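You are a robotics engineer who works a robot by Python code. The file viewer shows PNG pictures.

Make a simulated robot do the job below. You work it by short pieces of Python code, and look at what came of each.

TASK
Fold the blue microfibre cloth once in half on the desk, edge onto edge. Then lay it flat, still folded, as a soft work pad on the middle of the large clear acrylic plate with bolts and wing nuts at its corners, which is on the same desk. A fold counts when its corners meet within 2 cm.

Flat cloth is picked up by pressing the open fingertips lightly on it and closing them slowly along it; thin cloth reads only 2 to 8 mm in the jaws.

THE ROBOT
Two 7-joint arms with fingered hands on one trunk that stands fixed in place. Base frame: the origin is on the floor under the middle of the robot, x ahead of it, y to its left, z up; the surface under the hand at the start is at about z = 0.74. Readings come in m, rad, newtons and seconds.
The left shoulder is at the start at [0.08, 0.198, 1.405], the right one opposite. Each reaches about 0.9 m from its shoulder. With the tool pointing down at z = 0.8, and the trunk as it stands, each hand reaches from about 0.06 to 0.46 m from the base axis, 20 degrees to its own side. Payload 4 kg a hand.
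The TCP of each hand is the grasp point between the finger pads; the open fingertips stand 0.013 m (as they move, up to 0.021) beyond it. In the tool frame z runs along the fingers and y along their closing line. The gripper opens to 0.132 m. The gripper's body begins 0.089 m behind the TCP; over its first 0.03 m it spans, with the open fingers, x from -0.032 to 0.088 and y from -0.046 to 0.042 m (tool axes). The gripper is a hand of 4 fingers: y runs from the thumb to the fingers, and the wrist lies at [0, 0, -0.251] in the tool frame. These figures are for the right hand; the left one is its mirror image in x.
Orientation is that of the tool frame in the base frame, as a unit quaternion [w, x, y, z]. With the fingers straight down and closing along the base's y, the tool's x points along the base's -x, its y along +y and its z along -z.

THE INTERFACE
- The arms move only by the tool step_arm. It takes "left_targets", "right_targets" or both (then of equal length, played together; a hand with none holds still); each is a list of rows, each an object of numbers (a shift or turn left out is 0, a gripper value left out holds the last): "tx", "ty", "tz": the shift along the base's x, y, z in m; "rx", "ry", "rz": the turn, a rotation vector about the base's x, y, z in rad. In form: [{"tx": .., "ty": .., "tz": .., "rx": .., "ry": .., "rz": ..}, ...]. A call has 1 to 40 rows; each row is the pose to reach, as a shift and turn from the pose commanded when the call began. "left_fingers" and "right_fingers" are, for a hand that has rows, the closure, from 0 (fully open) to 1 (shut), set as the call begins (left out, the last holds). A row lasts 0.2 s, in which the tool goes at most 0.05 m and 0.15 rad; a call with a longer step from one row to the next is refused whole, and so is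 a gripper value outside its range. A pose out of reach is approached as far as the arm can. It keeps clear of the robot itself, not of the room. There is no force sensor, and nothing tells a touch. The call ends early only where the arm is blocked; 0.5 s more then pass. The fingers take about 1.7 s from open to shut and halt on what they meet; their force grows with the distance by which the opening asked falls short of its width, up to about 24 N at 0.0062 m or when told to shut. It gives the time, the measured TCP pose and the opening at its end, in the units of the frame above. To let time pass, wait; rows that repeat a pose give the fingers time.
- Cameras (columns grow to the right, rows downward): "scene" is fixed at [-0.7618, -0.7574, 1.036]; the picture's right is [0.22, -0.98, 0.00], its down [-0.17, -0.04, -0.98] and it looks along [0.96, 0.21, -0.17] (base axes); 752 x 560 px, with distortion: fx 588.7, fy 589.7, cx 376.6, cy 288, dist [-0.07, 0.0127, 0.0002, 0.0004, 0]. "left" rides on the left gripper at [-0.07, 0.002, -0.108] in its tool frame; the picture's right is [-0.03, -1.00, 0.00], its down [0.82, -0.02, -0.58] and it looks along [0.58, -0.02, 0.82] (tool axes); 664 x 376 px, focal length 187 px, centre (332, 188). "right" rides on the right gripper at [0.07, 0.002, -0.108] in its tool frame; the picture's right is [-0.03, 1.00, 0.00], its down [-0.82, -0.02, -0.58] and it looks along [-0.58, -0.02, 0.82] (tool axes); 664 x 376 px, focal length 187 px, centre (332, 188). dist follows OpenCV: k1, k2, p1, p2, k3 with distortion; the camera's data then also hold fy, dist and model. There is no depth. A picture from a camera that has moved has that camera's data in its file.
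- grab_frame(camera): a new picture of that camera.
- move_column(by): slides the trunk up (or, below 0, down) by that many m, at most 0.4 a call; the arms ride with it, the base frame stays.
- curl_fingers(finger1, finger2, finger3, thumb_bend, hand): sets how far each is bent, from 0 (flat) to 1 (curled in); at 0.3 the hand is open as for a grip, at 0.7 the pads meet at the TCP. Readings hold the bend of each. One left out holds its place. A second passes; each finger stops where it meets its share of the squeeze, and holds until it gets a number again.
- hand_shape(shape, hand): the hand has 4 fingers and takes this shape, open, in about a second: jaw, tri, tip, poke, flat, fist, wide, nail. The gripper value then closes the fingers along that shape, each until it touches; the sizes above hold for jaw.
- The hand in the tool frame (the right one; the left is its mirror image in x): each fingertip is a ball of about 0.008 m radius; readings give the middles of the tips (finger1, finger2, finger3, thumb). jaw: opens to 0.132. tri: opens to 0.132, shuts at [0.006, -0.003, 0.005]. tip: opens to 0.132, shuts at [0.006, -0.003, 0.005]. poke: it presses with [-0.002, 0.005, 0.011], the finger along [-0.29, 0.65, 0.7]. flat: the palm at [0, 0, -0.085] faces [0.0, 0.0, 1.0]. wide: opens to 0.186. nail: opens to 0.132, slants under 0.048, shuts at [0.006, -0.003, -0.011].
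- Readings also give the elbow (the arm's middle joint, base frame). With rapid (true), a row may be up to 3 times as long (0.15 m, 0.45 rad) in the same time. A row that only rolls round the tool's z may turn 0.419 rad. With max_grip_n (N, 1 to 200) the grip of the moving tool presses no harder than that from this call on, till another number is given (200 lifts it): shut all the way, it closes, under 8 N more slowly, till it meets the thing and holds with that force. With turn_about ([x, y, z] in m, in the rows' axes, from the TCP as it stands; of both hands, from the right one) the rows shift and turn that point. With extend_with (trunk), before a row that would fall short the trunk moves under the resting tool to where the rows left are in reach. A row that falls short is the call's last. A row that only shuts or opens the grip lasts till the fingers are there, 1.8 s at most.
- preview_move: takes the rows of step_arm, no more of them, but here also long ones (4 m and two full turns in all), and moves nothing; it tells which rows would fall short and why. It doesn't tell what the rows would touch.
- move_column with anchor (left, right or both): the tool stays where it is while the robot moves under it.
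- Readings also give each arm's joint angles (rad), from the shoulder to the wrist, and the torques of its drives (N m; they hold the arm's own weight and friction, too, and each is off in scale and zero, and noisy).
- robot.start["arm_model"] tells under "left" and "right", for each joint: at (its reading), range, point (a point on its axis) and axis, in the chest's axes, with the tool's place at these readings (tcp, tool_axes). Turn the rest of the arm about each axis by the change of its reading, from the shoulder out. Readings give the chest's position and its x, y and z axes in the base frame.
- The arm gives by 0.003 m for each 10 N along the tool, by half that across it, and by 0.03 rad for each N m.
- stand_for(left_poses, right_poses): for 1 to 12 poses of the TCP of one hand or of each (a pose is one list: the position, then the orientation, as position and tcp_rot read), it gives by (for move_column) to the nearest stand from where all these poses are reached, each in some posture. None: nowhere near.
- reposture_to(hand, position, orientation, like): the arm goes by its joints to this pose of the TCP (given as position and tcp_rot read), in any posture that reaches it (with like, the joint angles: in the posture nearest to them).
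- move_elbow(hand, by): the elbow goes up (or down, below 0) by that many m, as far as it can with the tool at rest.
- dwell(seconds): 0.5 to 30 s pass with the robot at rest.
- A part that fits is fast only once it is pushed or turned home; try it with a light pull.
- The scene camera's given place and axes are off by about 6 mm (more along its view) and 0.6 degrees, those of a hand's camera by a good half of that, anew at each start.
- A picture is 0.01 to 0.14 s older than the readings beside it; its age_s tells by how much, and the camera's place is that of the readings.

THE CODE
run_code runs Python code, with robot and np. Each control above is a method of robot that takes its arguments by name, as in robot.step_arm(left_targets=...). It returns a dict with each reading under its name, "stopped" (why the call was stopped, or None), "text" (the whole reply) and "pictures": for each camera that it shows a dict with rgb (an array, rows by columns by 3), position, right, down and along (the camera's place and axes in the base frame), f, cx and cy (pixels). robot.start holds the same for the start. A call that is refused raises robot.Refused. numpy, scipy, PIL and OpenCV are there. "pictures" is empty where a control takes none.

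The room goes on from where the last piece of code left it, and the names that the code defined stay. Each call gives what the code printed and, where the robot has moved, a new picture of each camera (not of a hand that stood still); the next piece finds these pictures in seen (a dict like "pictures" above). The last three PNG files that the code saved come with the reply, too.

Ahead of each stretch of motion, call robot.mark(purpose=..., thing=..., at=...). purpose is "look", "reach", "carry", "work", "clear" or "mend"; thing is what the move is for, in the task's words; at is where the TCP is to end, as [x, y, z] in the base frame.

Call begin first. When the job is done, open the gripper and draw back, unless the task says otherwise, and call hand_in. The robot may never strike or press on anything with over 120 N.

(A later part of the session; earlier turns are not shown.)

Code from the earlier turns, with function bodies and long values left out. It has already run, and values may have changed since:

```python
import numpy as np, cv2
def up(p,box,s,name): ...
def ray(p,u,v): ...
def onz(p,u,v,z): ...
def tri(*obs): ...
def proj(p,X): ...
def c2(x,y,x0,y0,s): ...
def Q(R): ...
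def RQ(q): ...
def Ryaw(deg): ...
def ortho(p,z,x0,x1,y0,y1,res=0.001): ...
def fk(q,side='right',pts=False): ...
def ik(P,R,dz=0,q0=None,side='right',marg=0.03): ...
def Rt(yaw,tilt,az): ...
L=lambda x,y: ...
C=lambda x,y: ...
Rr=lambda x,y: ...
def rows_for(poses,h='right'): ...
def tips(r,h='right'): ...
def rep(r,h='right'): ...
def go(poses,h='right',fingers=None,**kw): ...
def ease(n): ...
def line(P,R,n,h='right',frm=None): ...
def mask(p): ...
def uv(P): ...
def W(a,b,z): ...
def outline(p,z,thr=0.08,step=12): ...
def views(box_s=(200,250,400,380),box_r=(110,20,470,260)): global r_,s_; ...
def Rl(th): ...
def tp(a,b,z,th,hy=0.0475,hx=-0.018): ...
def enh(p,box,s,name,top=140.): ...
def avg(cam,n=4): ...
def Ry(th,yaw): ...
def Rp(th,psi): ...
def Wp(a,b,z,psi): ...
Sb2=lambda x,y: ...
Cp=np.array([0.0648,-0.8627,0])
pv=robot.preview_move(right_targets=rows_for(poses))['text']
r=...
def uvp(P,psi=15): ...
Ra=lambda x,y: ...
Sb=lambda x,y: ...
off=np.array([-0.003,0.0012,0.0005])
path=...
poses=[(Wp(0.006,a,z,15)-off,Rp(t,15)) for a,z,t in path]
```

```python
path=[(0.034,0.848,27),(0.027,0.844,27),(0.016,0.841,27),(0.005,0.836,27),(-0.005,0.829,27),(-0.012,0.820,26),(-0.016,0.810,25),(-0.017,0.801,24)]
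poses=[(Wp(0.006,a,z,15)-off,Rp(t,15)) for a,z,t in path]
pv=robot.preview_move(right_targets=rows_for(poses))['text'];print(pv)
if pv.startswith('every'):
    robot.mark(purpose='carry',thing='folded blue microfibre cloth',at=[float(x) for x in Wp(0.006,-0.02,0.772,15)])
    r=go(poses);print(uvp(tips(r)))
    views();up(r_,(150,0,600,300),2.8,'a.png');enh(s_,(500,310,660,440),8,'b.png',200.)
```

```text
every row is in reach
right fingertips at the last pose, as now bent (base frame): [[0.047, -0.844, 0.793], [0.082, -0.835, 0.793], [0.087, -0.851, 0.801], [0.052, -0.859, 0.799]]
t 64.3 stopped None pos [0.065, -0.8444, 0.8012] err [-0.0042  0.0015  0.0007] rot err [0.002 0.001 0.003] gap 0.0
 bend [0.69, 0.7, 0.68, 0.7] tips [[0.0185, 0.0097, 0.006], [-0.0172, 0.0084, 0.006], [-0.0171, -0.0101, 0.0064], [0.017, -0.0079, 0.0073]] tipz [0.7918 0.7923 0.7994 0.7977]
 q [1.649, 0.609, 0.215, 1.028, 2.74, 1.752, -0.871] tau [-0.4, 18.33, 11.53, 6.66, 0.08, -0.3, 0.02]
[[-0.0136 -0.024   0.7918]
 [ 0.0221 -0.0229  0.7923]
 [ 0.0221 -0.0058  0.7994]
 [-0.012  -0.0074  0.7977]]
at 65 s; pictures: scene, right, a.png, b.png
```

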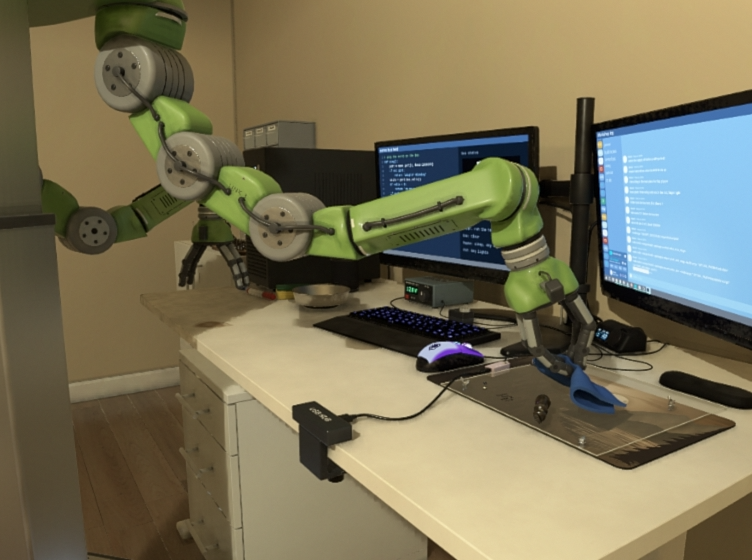

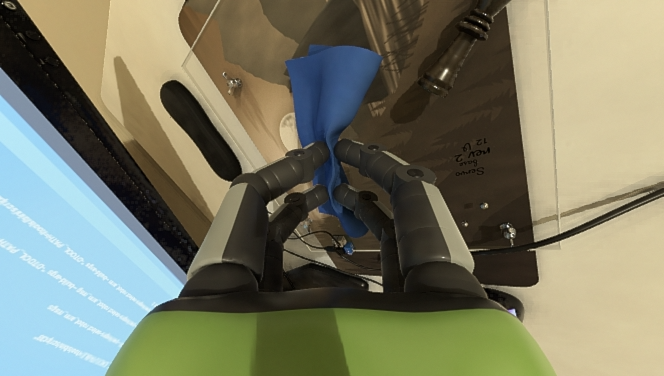

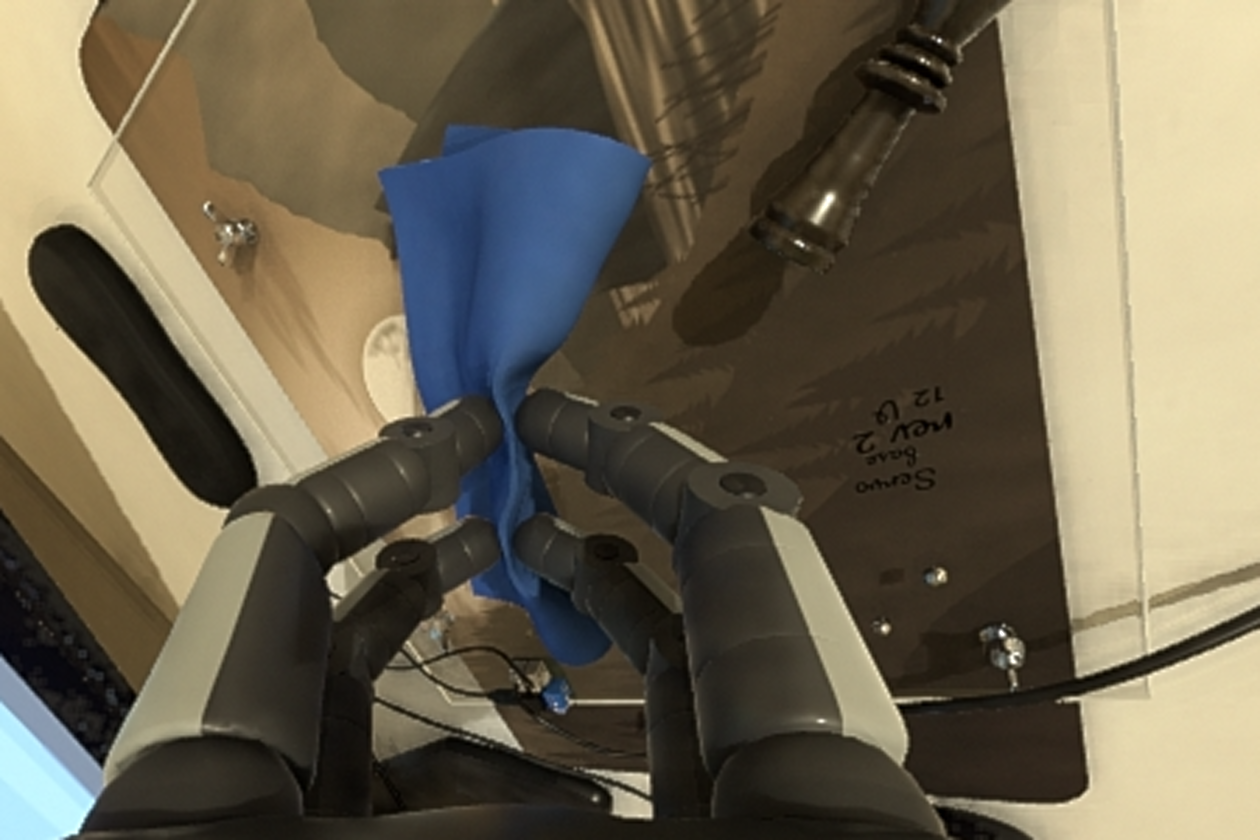

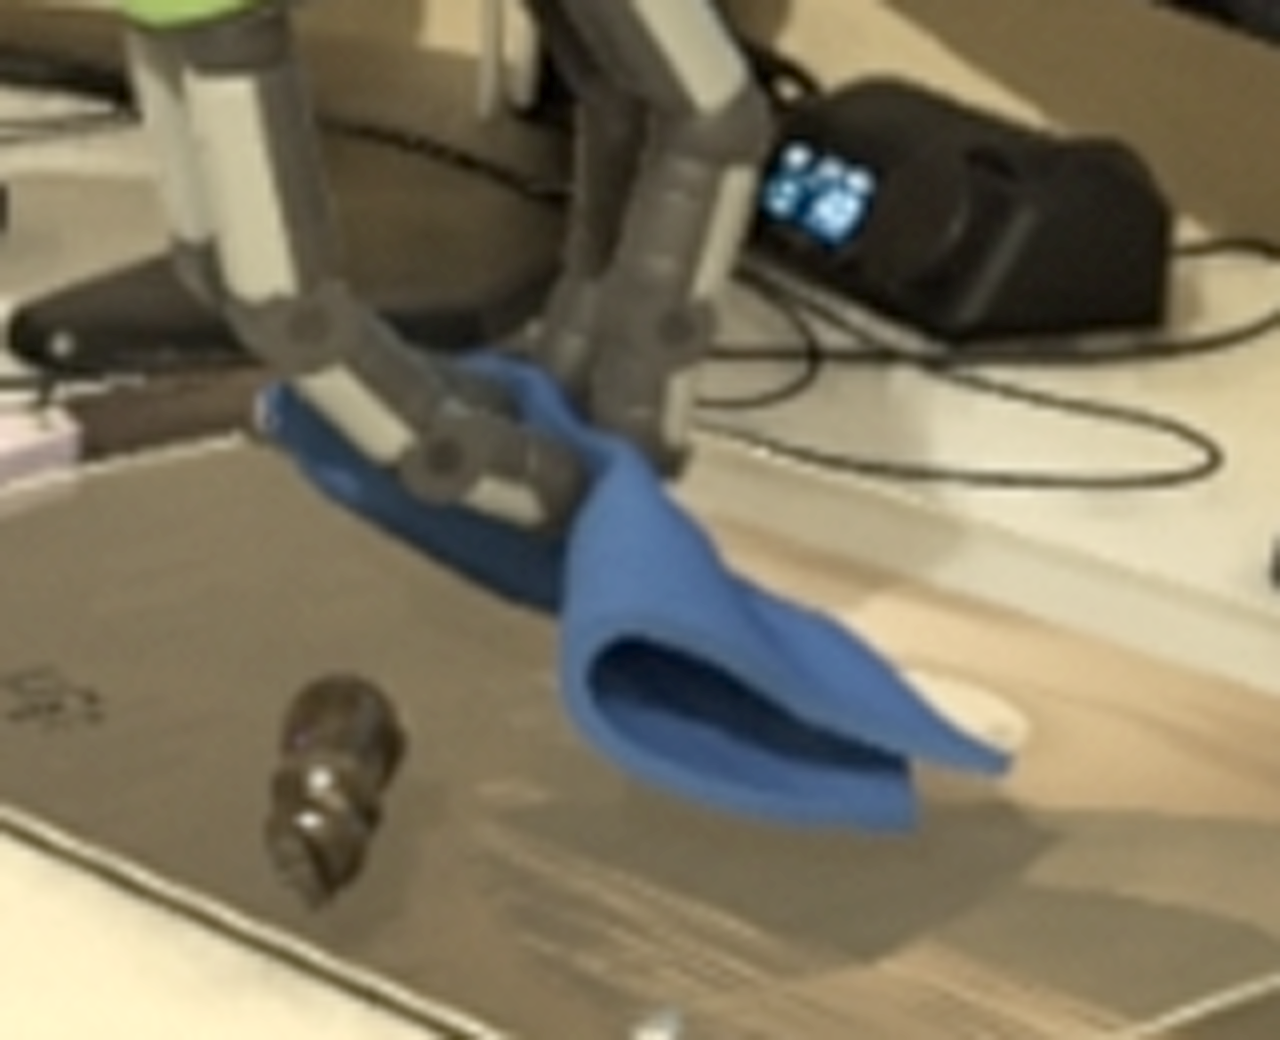

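```python
Sb=lambda x,y:c2(x,y,500,310,8)
for n,a,b in (('A',(380,171),(1010,765)),('D',(447,126),(914,815)),('foldA',(651,161),(565,690)),('foldB',(607,645),(262,410))):
    X,e=tri((r_,*Ra(*a)),(s_,*Sb(*b)));print(n,uvp(X),e)
print('far corner',uvp(onz(r_,*Ra(474,595),0.753)))
enh(r_,(280,150,400,260),9,'a.png',160.);enh(r_,(270,30,400,160),8,'c.png',160.)
l_=robot.grab_frame(camera='left')['pictures']['left'];up(l_,(560,300,664,376),10,'b.png')
```

```text
A [-0.0622  0.0417  0.7526] [0.0001, 0.0001]
D [-0.0715  0.0216  0.7483] [0.0003, 0.0003]
foldA [-0.0634 -0.0358  0.7678] [0.0005, 0.0005]
foldB [ 0.0771 -0.041   0.7716] [0.0015, 0.0015]
far corner [0.0906 0.0234 0.753 ]
at 65 s; pictures: a.png, c.png, b.png
```

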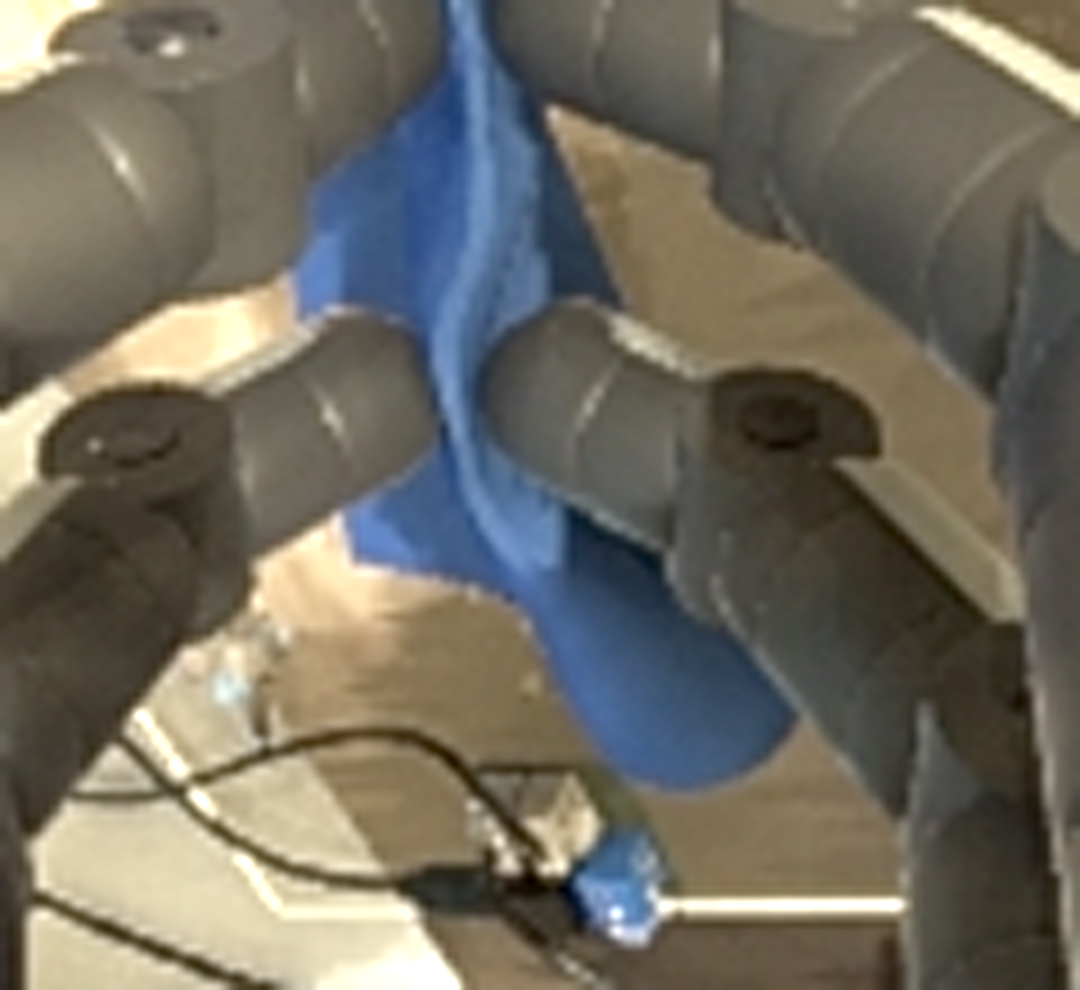

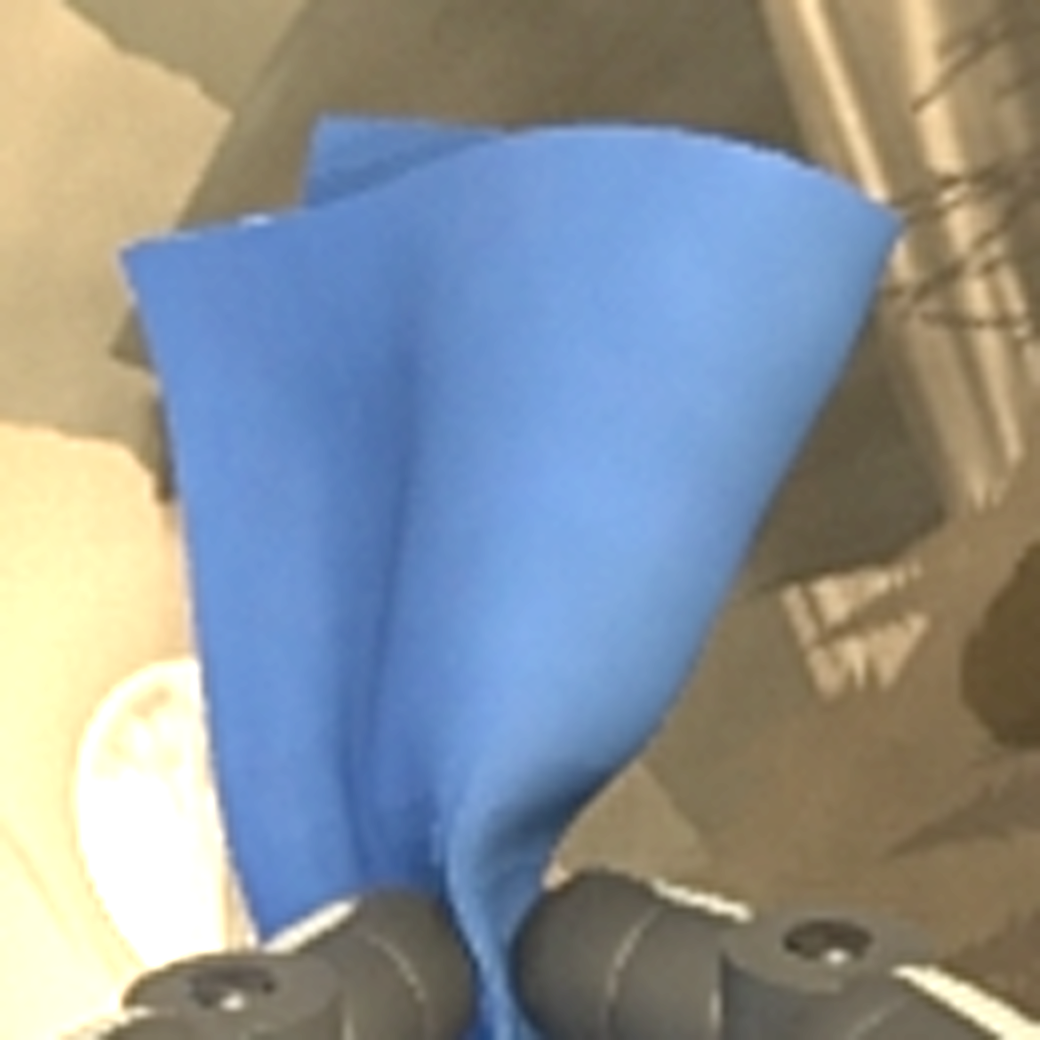

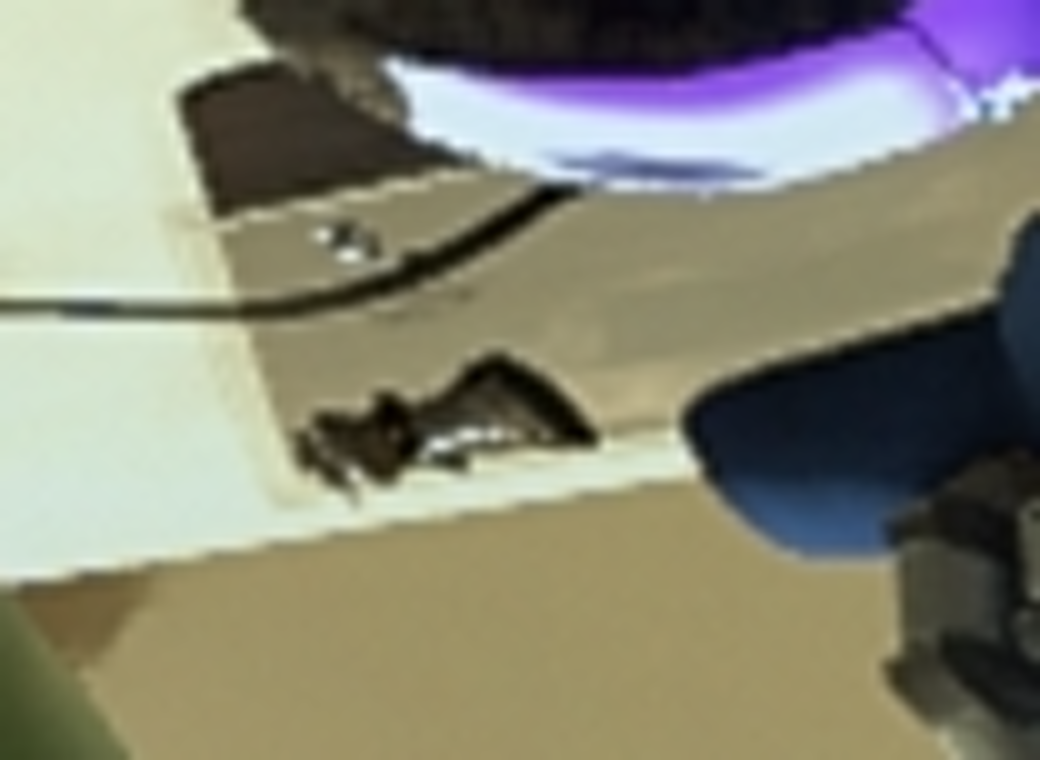

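```python
off=np.array([-0.0038,0.0014,0.0007])
path=[(-0.021,0.797,23),(-0.025,0.791,21),(-0.027,0.785,19),(-0.028,0.780,17)]
poses=[(Wp(0.006,a,z,15)-off,Rp(t,15)) for a,z,t in path]
r=go(poses);print(uvp(tips(r)))
views();up(r_,(150,0,600,300),2.8,'a.png');enh(s_,(500,310,660,440),8,'b.png',200.)
```

```text
t 66.0 stopped None pos [0.0648, -0.834, 0.7786] err [-0.0023  0.0015 -0.0007] rot err [-0.004 -0.006  0.003] gap 0.0
 bend [0.69, 0.7, 0.69, 0.7] tips [[0.0185, 0.0097, 0.006], [-0.0172, 0.0084, 0.006], [-0.0171, -0.0101, 0.0064], [0.017, -0.0079, 0.0073]] tipz [0.7699 0.7704 0.7756 0.7739]
 q [1.639, 0.682, 0.178, 0.913, 2.684, 1.796, -0.885] tau [-0.34, 18.24, 11.86, 6.99, 0.02, -0.19, 0.02]
[[-0.0111 -0.0351  0.7699]
 [ 0.0246 -0.034   0.7704]
 [ 0.0246 -0.0162  0.7756]
 [-0.0095 -0.018   0.7739]]
at 66 s; pictures: scene, right, a.png, b.png
```

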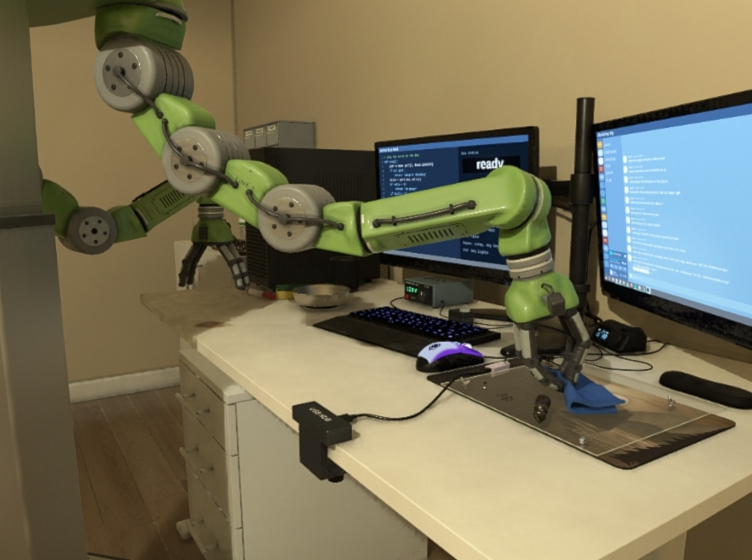

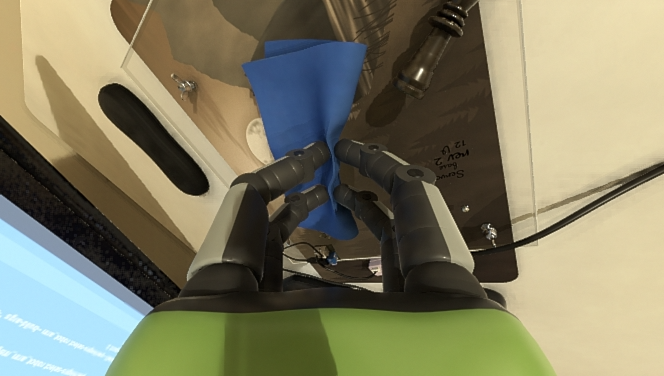

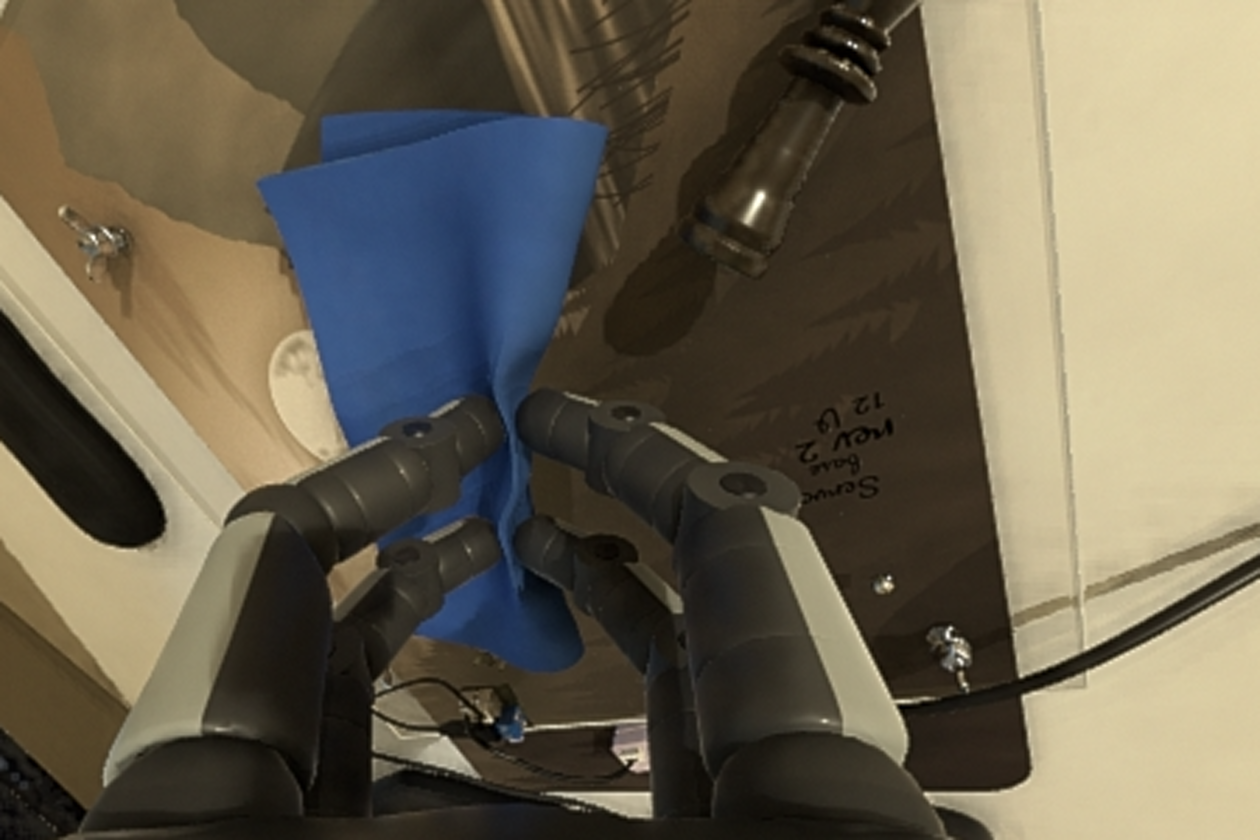

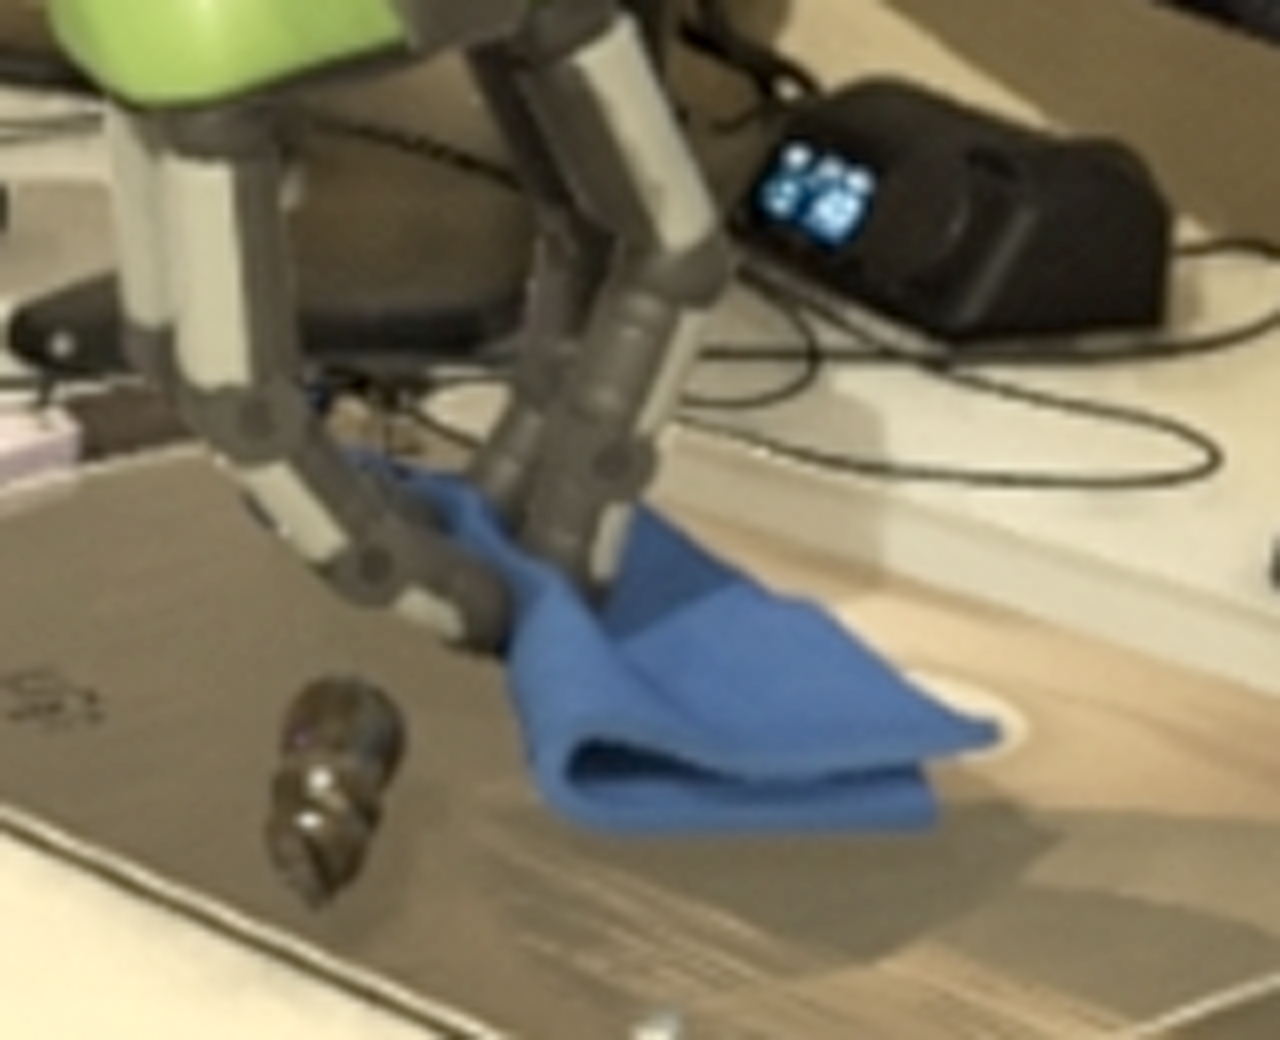

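```python
for n,a,b in (('A',(257,183),(1002,735)),('D',(322,116),(937,812)),('foldA',(607,127),(535,775))):
    X,e=tri((r_,*Ra(*a)),(s_,*Sb(*b)));print(n,uvp(X),e)
for a in((415,633),(582,650),(540,670),(378,548),(350,440),(305,300)):print(a,uvp(onz(r_,*Ra(*a),0.754)))
enh(r_,(260,150,400,260),8,'a.png',160.);enh(r_,(230,25,400,160),7,'c.png',160.)
```

```text
A [-0.0591  0.0411  0.7564] [0.0002, 0.0002]
D [-0.0715  0.025   0.7484] [0.0003, 0.0003]
foldA [-0.0673 -0.0415  0.755 ] [0.0007, 0.0007]
(415, 633) [0.0931 0.0221 0.754 ]
(582, 650) [ 0.0821 -0.0454  0.754 ]
(540, 670) [ 0.0983 -0.03    0.754 ]
(378, 548) [0.0516 0.0308 0.754 ]
(350, 440) [0.0089 0.0325 0.754 ]
(305, 300) [-0.0323  0.0369  0.754 ]
at 66 s; pictures: a.png, c.png
```

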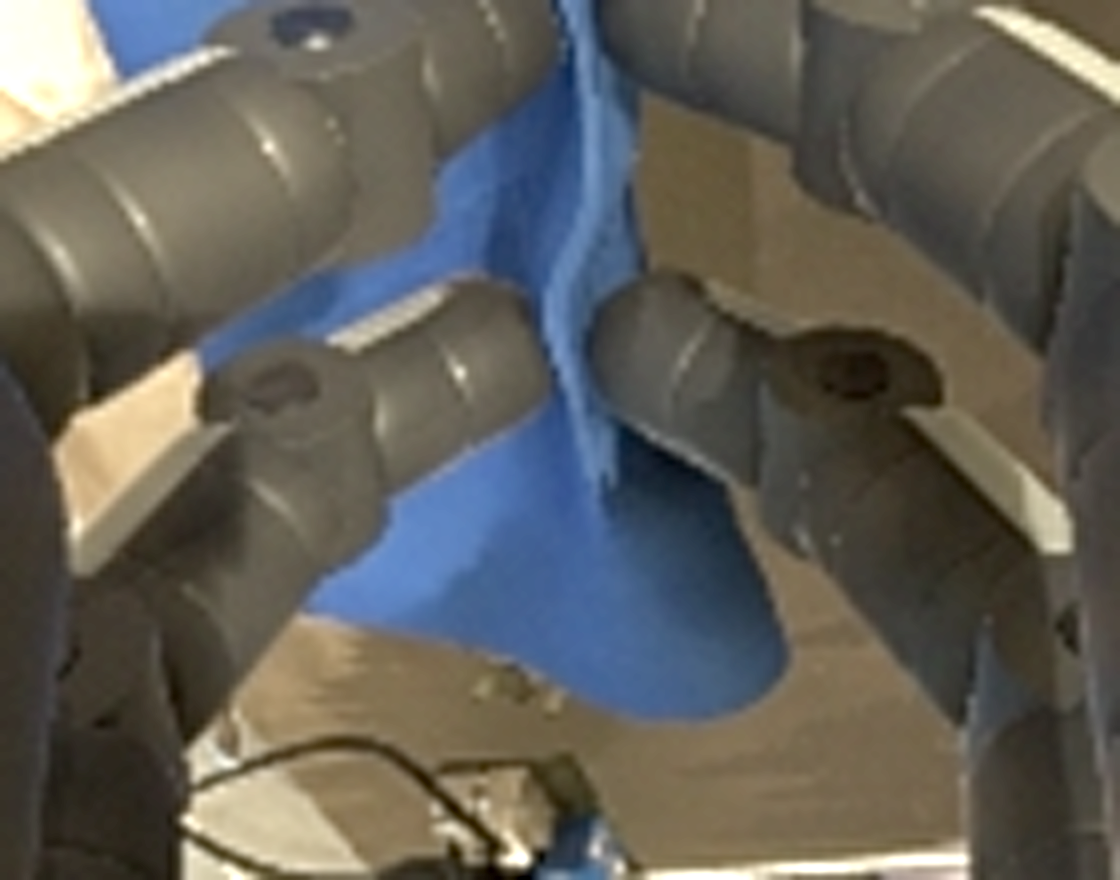

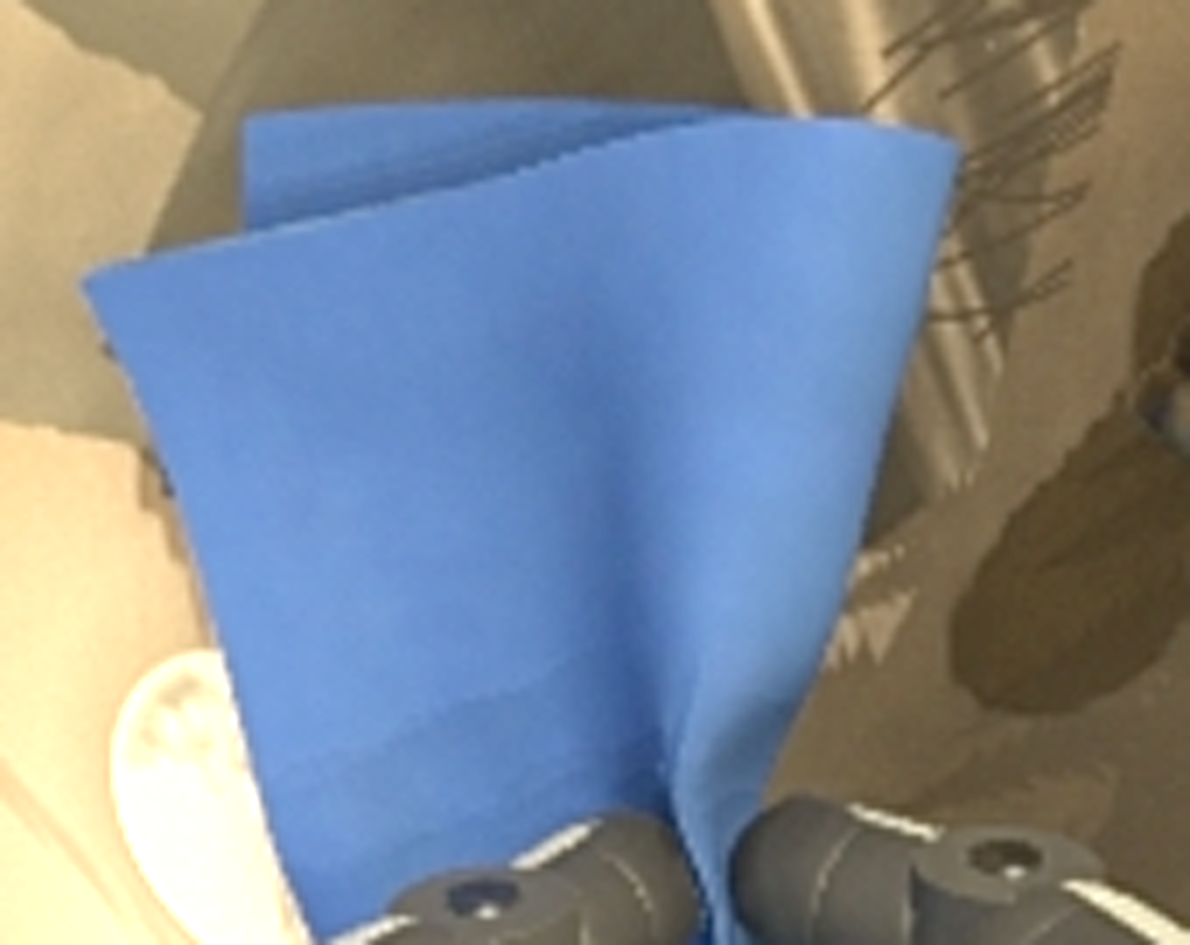

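```python
off=np.array([-0.0025,0.0015,-0.0005])
path=[(0.004,-0.031,0.779,19,14),(0.001,-0.034,0.778,21,12.5),(-0.001,-0.037,0.7765,23,11),(-0.002,-0.038,0.775,24,10)]
poses=[(Wp(b,a,z,15)-off,Rp(t,p)) for b,a,z,t,p in path]
pv=robot.preview_move(right_targets=rows_for(poses))['text'];print(pv)
if pv.startswith('every'):
    r=go(poses);print(uvp(tips(r)))
    views();up(r_,(150,0,600,300),2.8,'a.png');enh(s_,(500,310,660,440),8,'b.png',200.)
```

```text
every row is in reach
right fingertips at the last pose, as now bent (base frame): [[0.034, -0.824, 0.768], [0.069, -0.819, 0.768], [0.072, -0.835, 0.776], [0.038, -0.84, 0.774]]
t 67.5 stopped None pos [0.0518, -0.8263, 0.7747] err [-0.0037  0.0017 -0.0008] rot err [ 0.     0.002 -0.003] gap 0.0
 bend [0.69, 0.7, 0.68, 0.7] tips [[0.0185, 0.0097, 0.006], [-0.0172, 0.0084, 0.006], [-0.0171, -0.0101, 0.0064], [0.017, -0.0079, 0.0073]] tipz [0.7653 0.7658 0.7729 0.7713]
 q [1.66, 0.522, 0.216, 1.094, 2.728, 1.71, -0.777] tau [-0.09, 17.61, 10.97, 6.46, 0.08, -0.37, -0.04]
[[-0.021  -0.0466  0.7653]
 [ 0.0145 -0.0422  0.7658]
 [ 0.0128 -0.0252  0.7729]
 [-0.021  -0.0299  0.7713]]
at 67 s; pictures: scene, right, a.png, b.png
```

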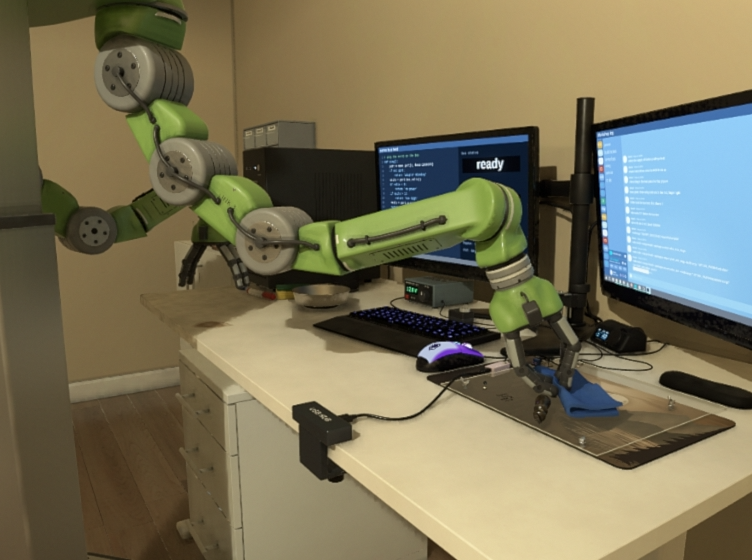

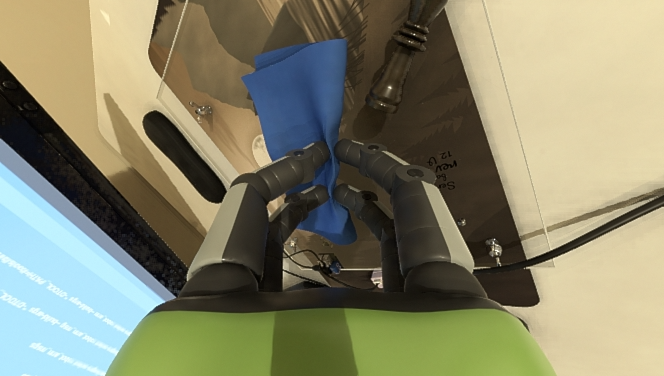

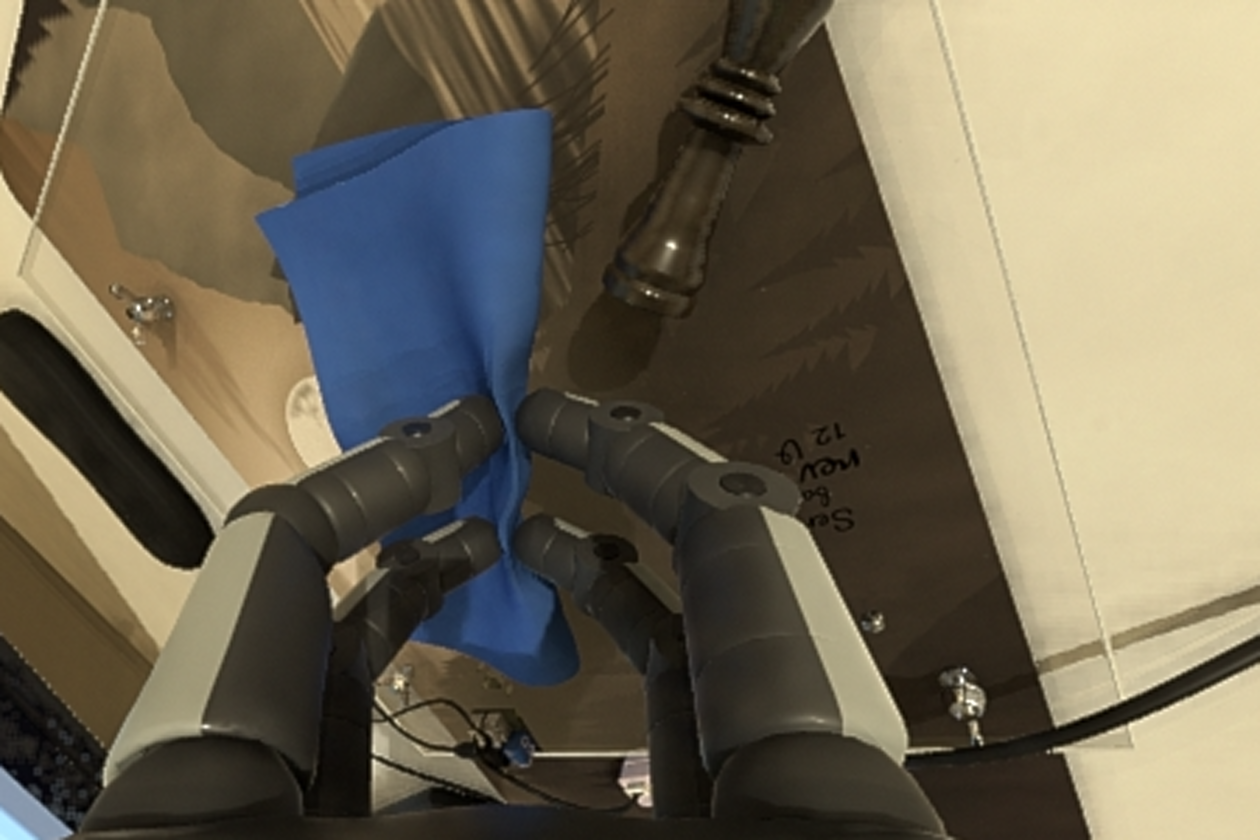

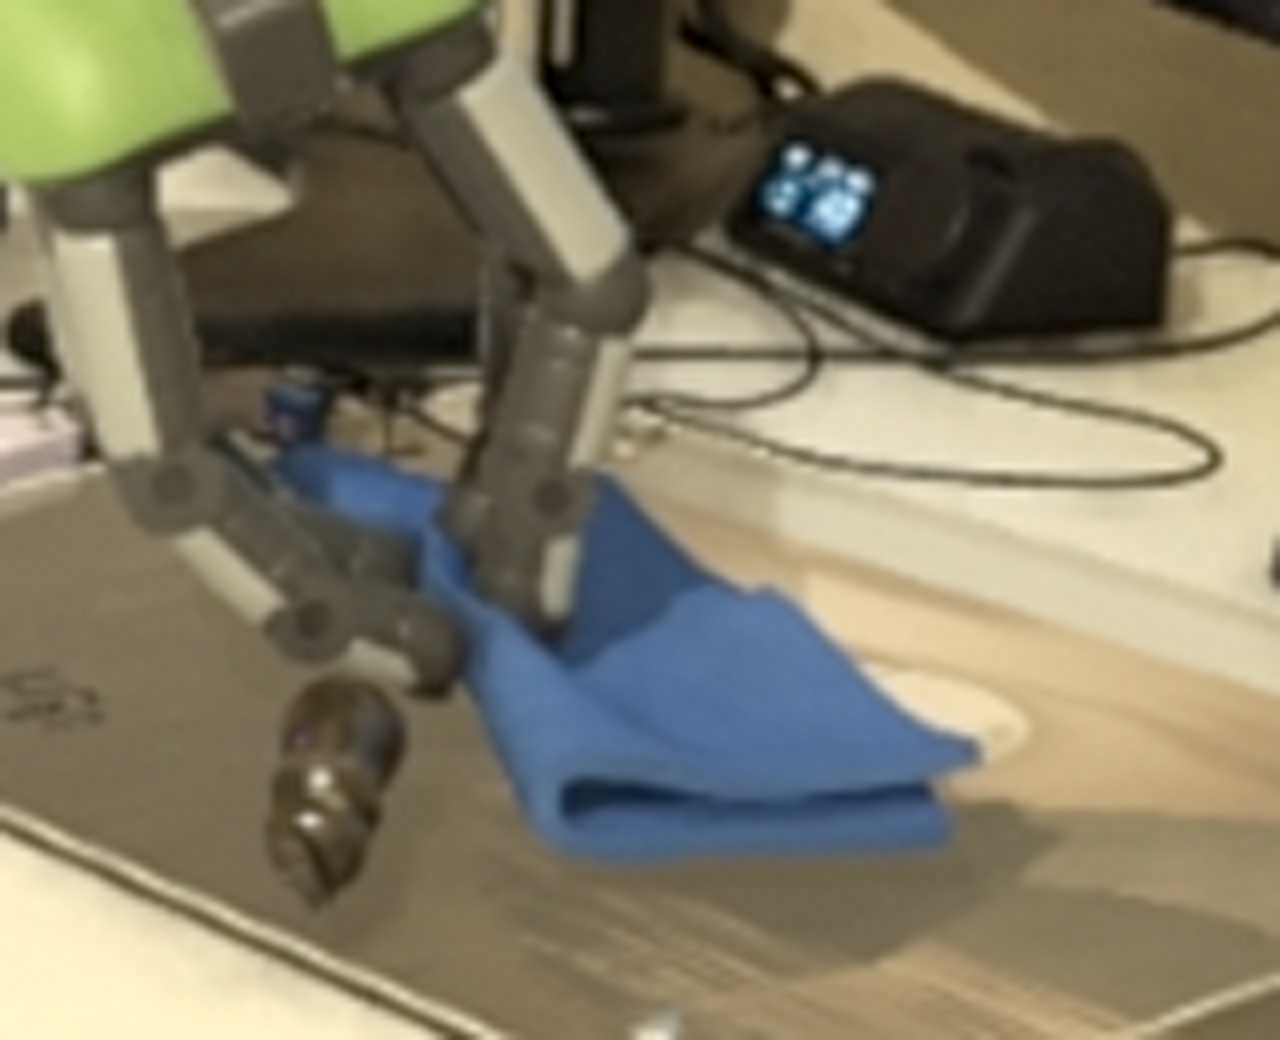

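```python
for n,a,b in (('A',(256,217),(978,752)),('D',(294,158),(951,830)),('foldA',(551,112),(530,805)),('base',(650,290),None)):
    if b: X,e=tri((r_,*Ra(*a)),(s_,*Sb(*b)));print(n,uvp(X),e)
    else: print(n,uvp(onz(r_,*Ra(*a),0.757)))
for a in((415,640),(578,665),(540,685),(383,545),(340,445),(300,325),(541,280),(530,480)):print(a,uvp(onz(r_,*Ra(*a),0.754)))
enh(r_,(260,150,400,260),8,'a.png',160.);enh(r_,(230,25,400,160),7,'c.png',160.)
for t in tips(r):print((proj(s_,t)-[500,310]+.5)*8)
```

```text
A [-0.0691  0.0329  0.758 ] [0.0005, 0.0005]
D [-0.0803  0.0238  0.7492] [0.0002, 0.0002]
foldA [-0.0797 -0.0462  0.7549] [0.0001, 0.0001]
base [-0.0483 -0.0663  0.757 ]
(415, 640) [0.0831 0.025  0.754 ]
(578, 665) [ 0.0728 -0.0455  0.754 ]
(540, 685) [ 0.0893 -0.03    0.754 ]
(383, 545) [0.0354 0.0272 0.754 ]
(340, 445) [-0.0038  0.0331  0.754 ]
(300, 325) [-0.0417  0.0343  0.754 ]
(541, 280) [-0.0506 -0.0416  0.754 ]
(530, 480) [ 0.001  -0.0341  0.754 ]
[409.7371 618.9247]
[368.3685 548.7164]
[467.0108 511.227 ]
[507.1603 583.5078]
at 67 s; pictures: a.png, c.png
```

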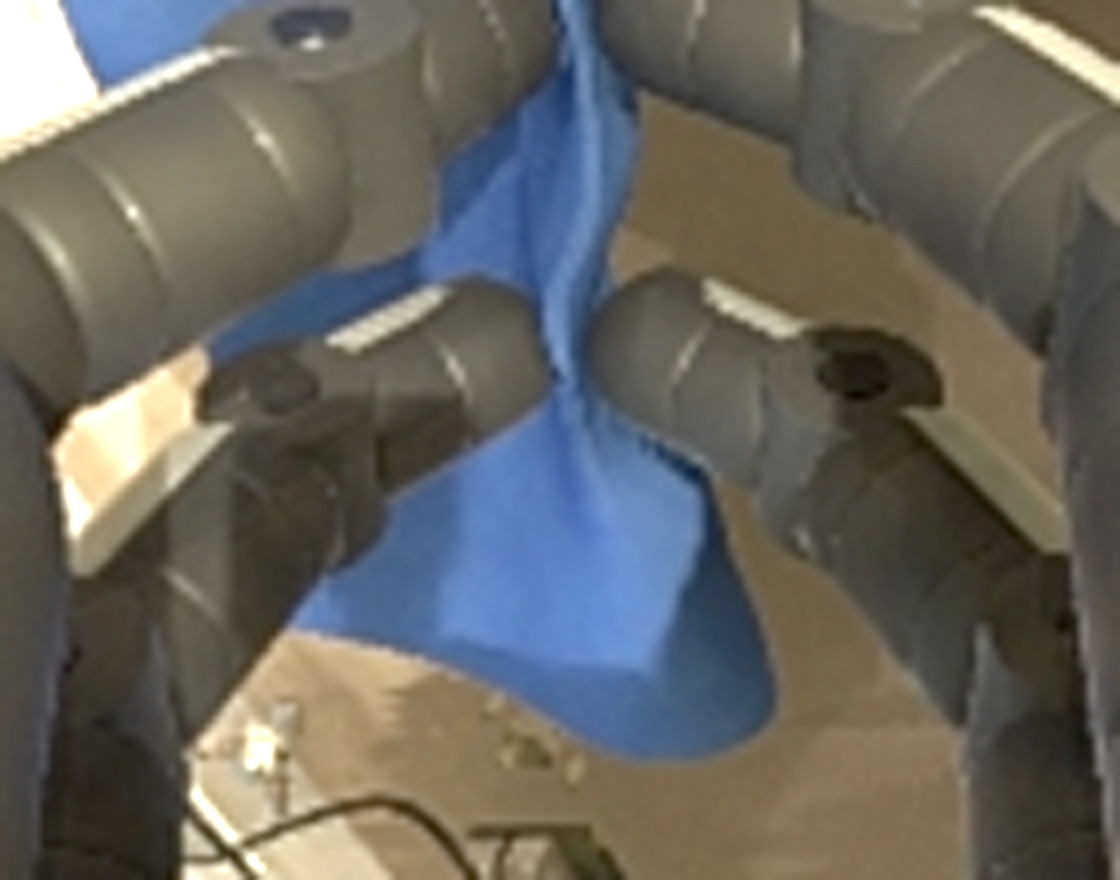

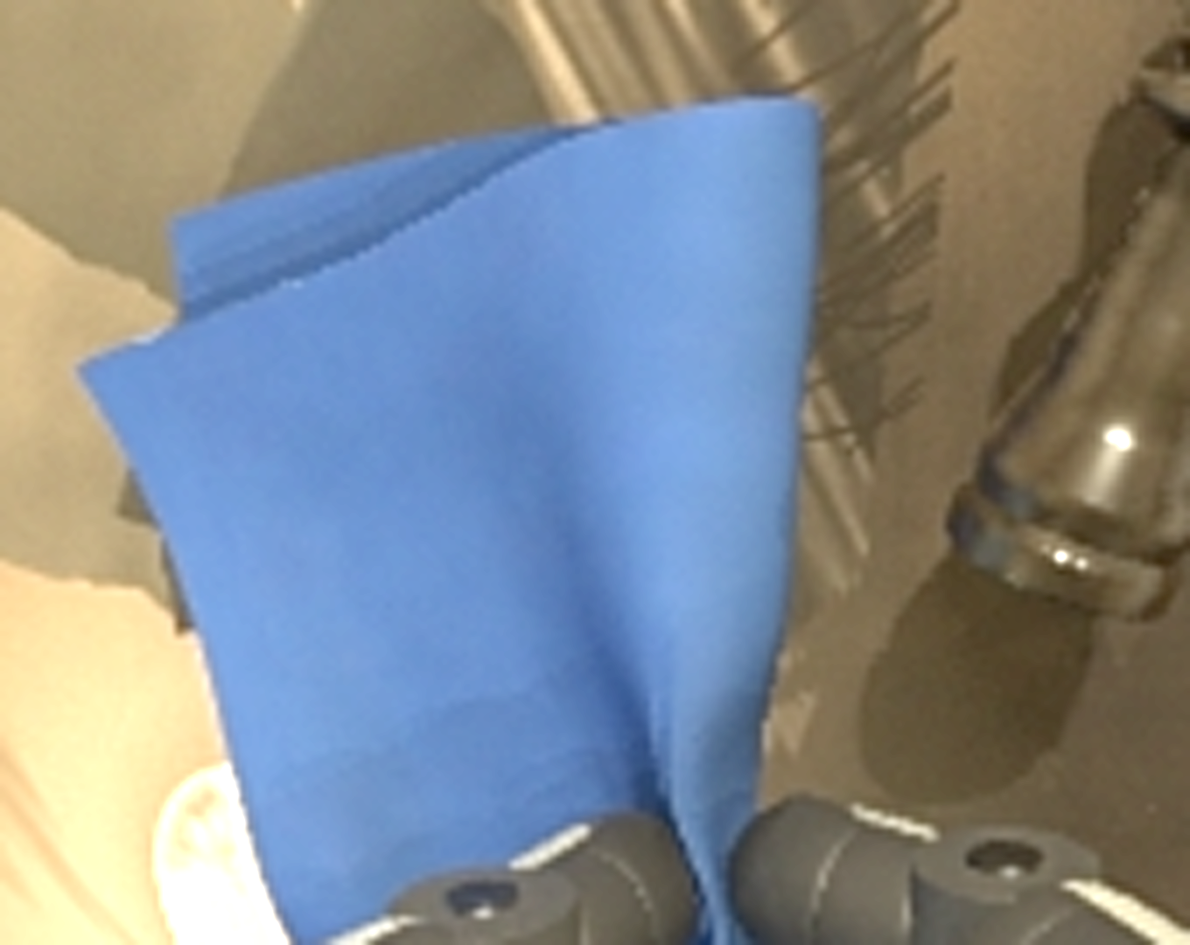

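```python
off=np.array([-0.0035,0.0017,-0.0008])
path=[(-0.002,-0.041,0.7748,25,9.5),(-0.002,-0.0435,0.7745,26,9)]
poses=[(Wp(b,a,z,15)-off,Rp(t,p)) for b,a,z,t,p in path]
r=go(poses);print(uvp(tips(r)))
views();up(r_,(150,0,600,300),2.8,'a.png');enh(s_,(500,310,660,440),8,'b.png',200.)
```

```text
t 68.3 stopped None pos [0.0521, -0.8223, 0.7753] err [-0.003   0.0006  0.    ] rot err [-0.004 -0.     0.003] gap 0.0
 bend [0.69, 0.7, 0.68, 0.7] tips [[0.0185, 0.0097, 0.006], [-0.0172, 0.0084, 0.006], [-0.0171, -0.0101, 0.0064], [0.017, -0.0079, 0.0073]] tipz [0.7656 0.7662 0.774  0.7722]
 q [1.662, 0.468, 0.23, 1.155, 2.742, 1.688, -0.757] tau [0.01, 17.06, 10.86, 6.5, 0.13, -0.43, 0.0]
[[-0.0196 -0.0502  0.7656]
 [ 0.0158 -0.0454  0.7662]
 [ 0.014  -0.0288  0.774 ]
 [-0.0198 -0.0338  0.7722]]
at 68 s; pictures: scene, right, a.png, b.png
```

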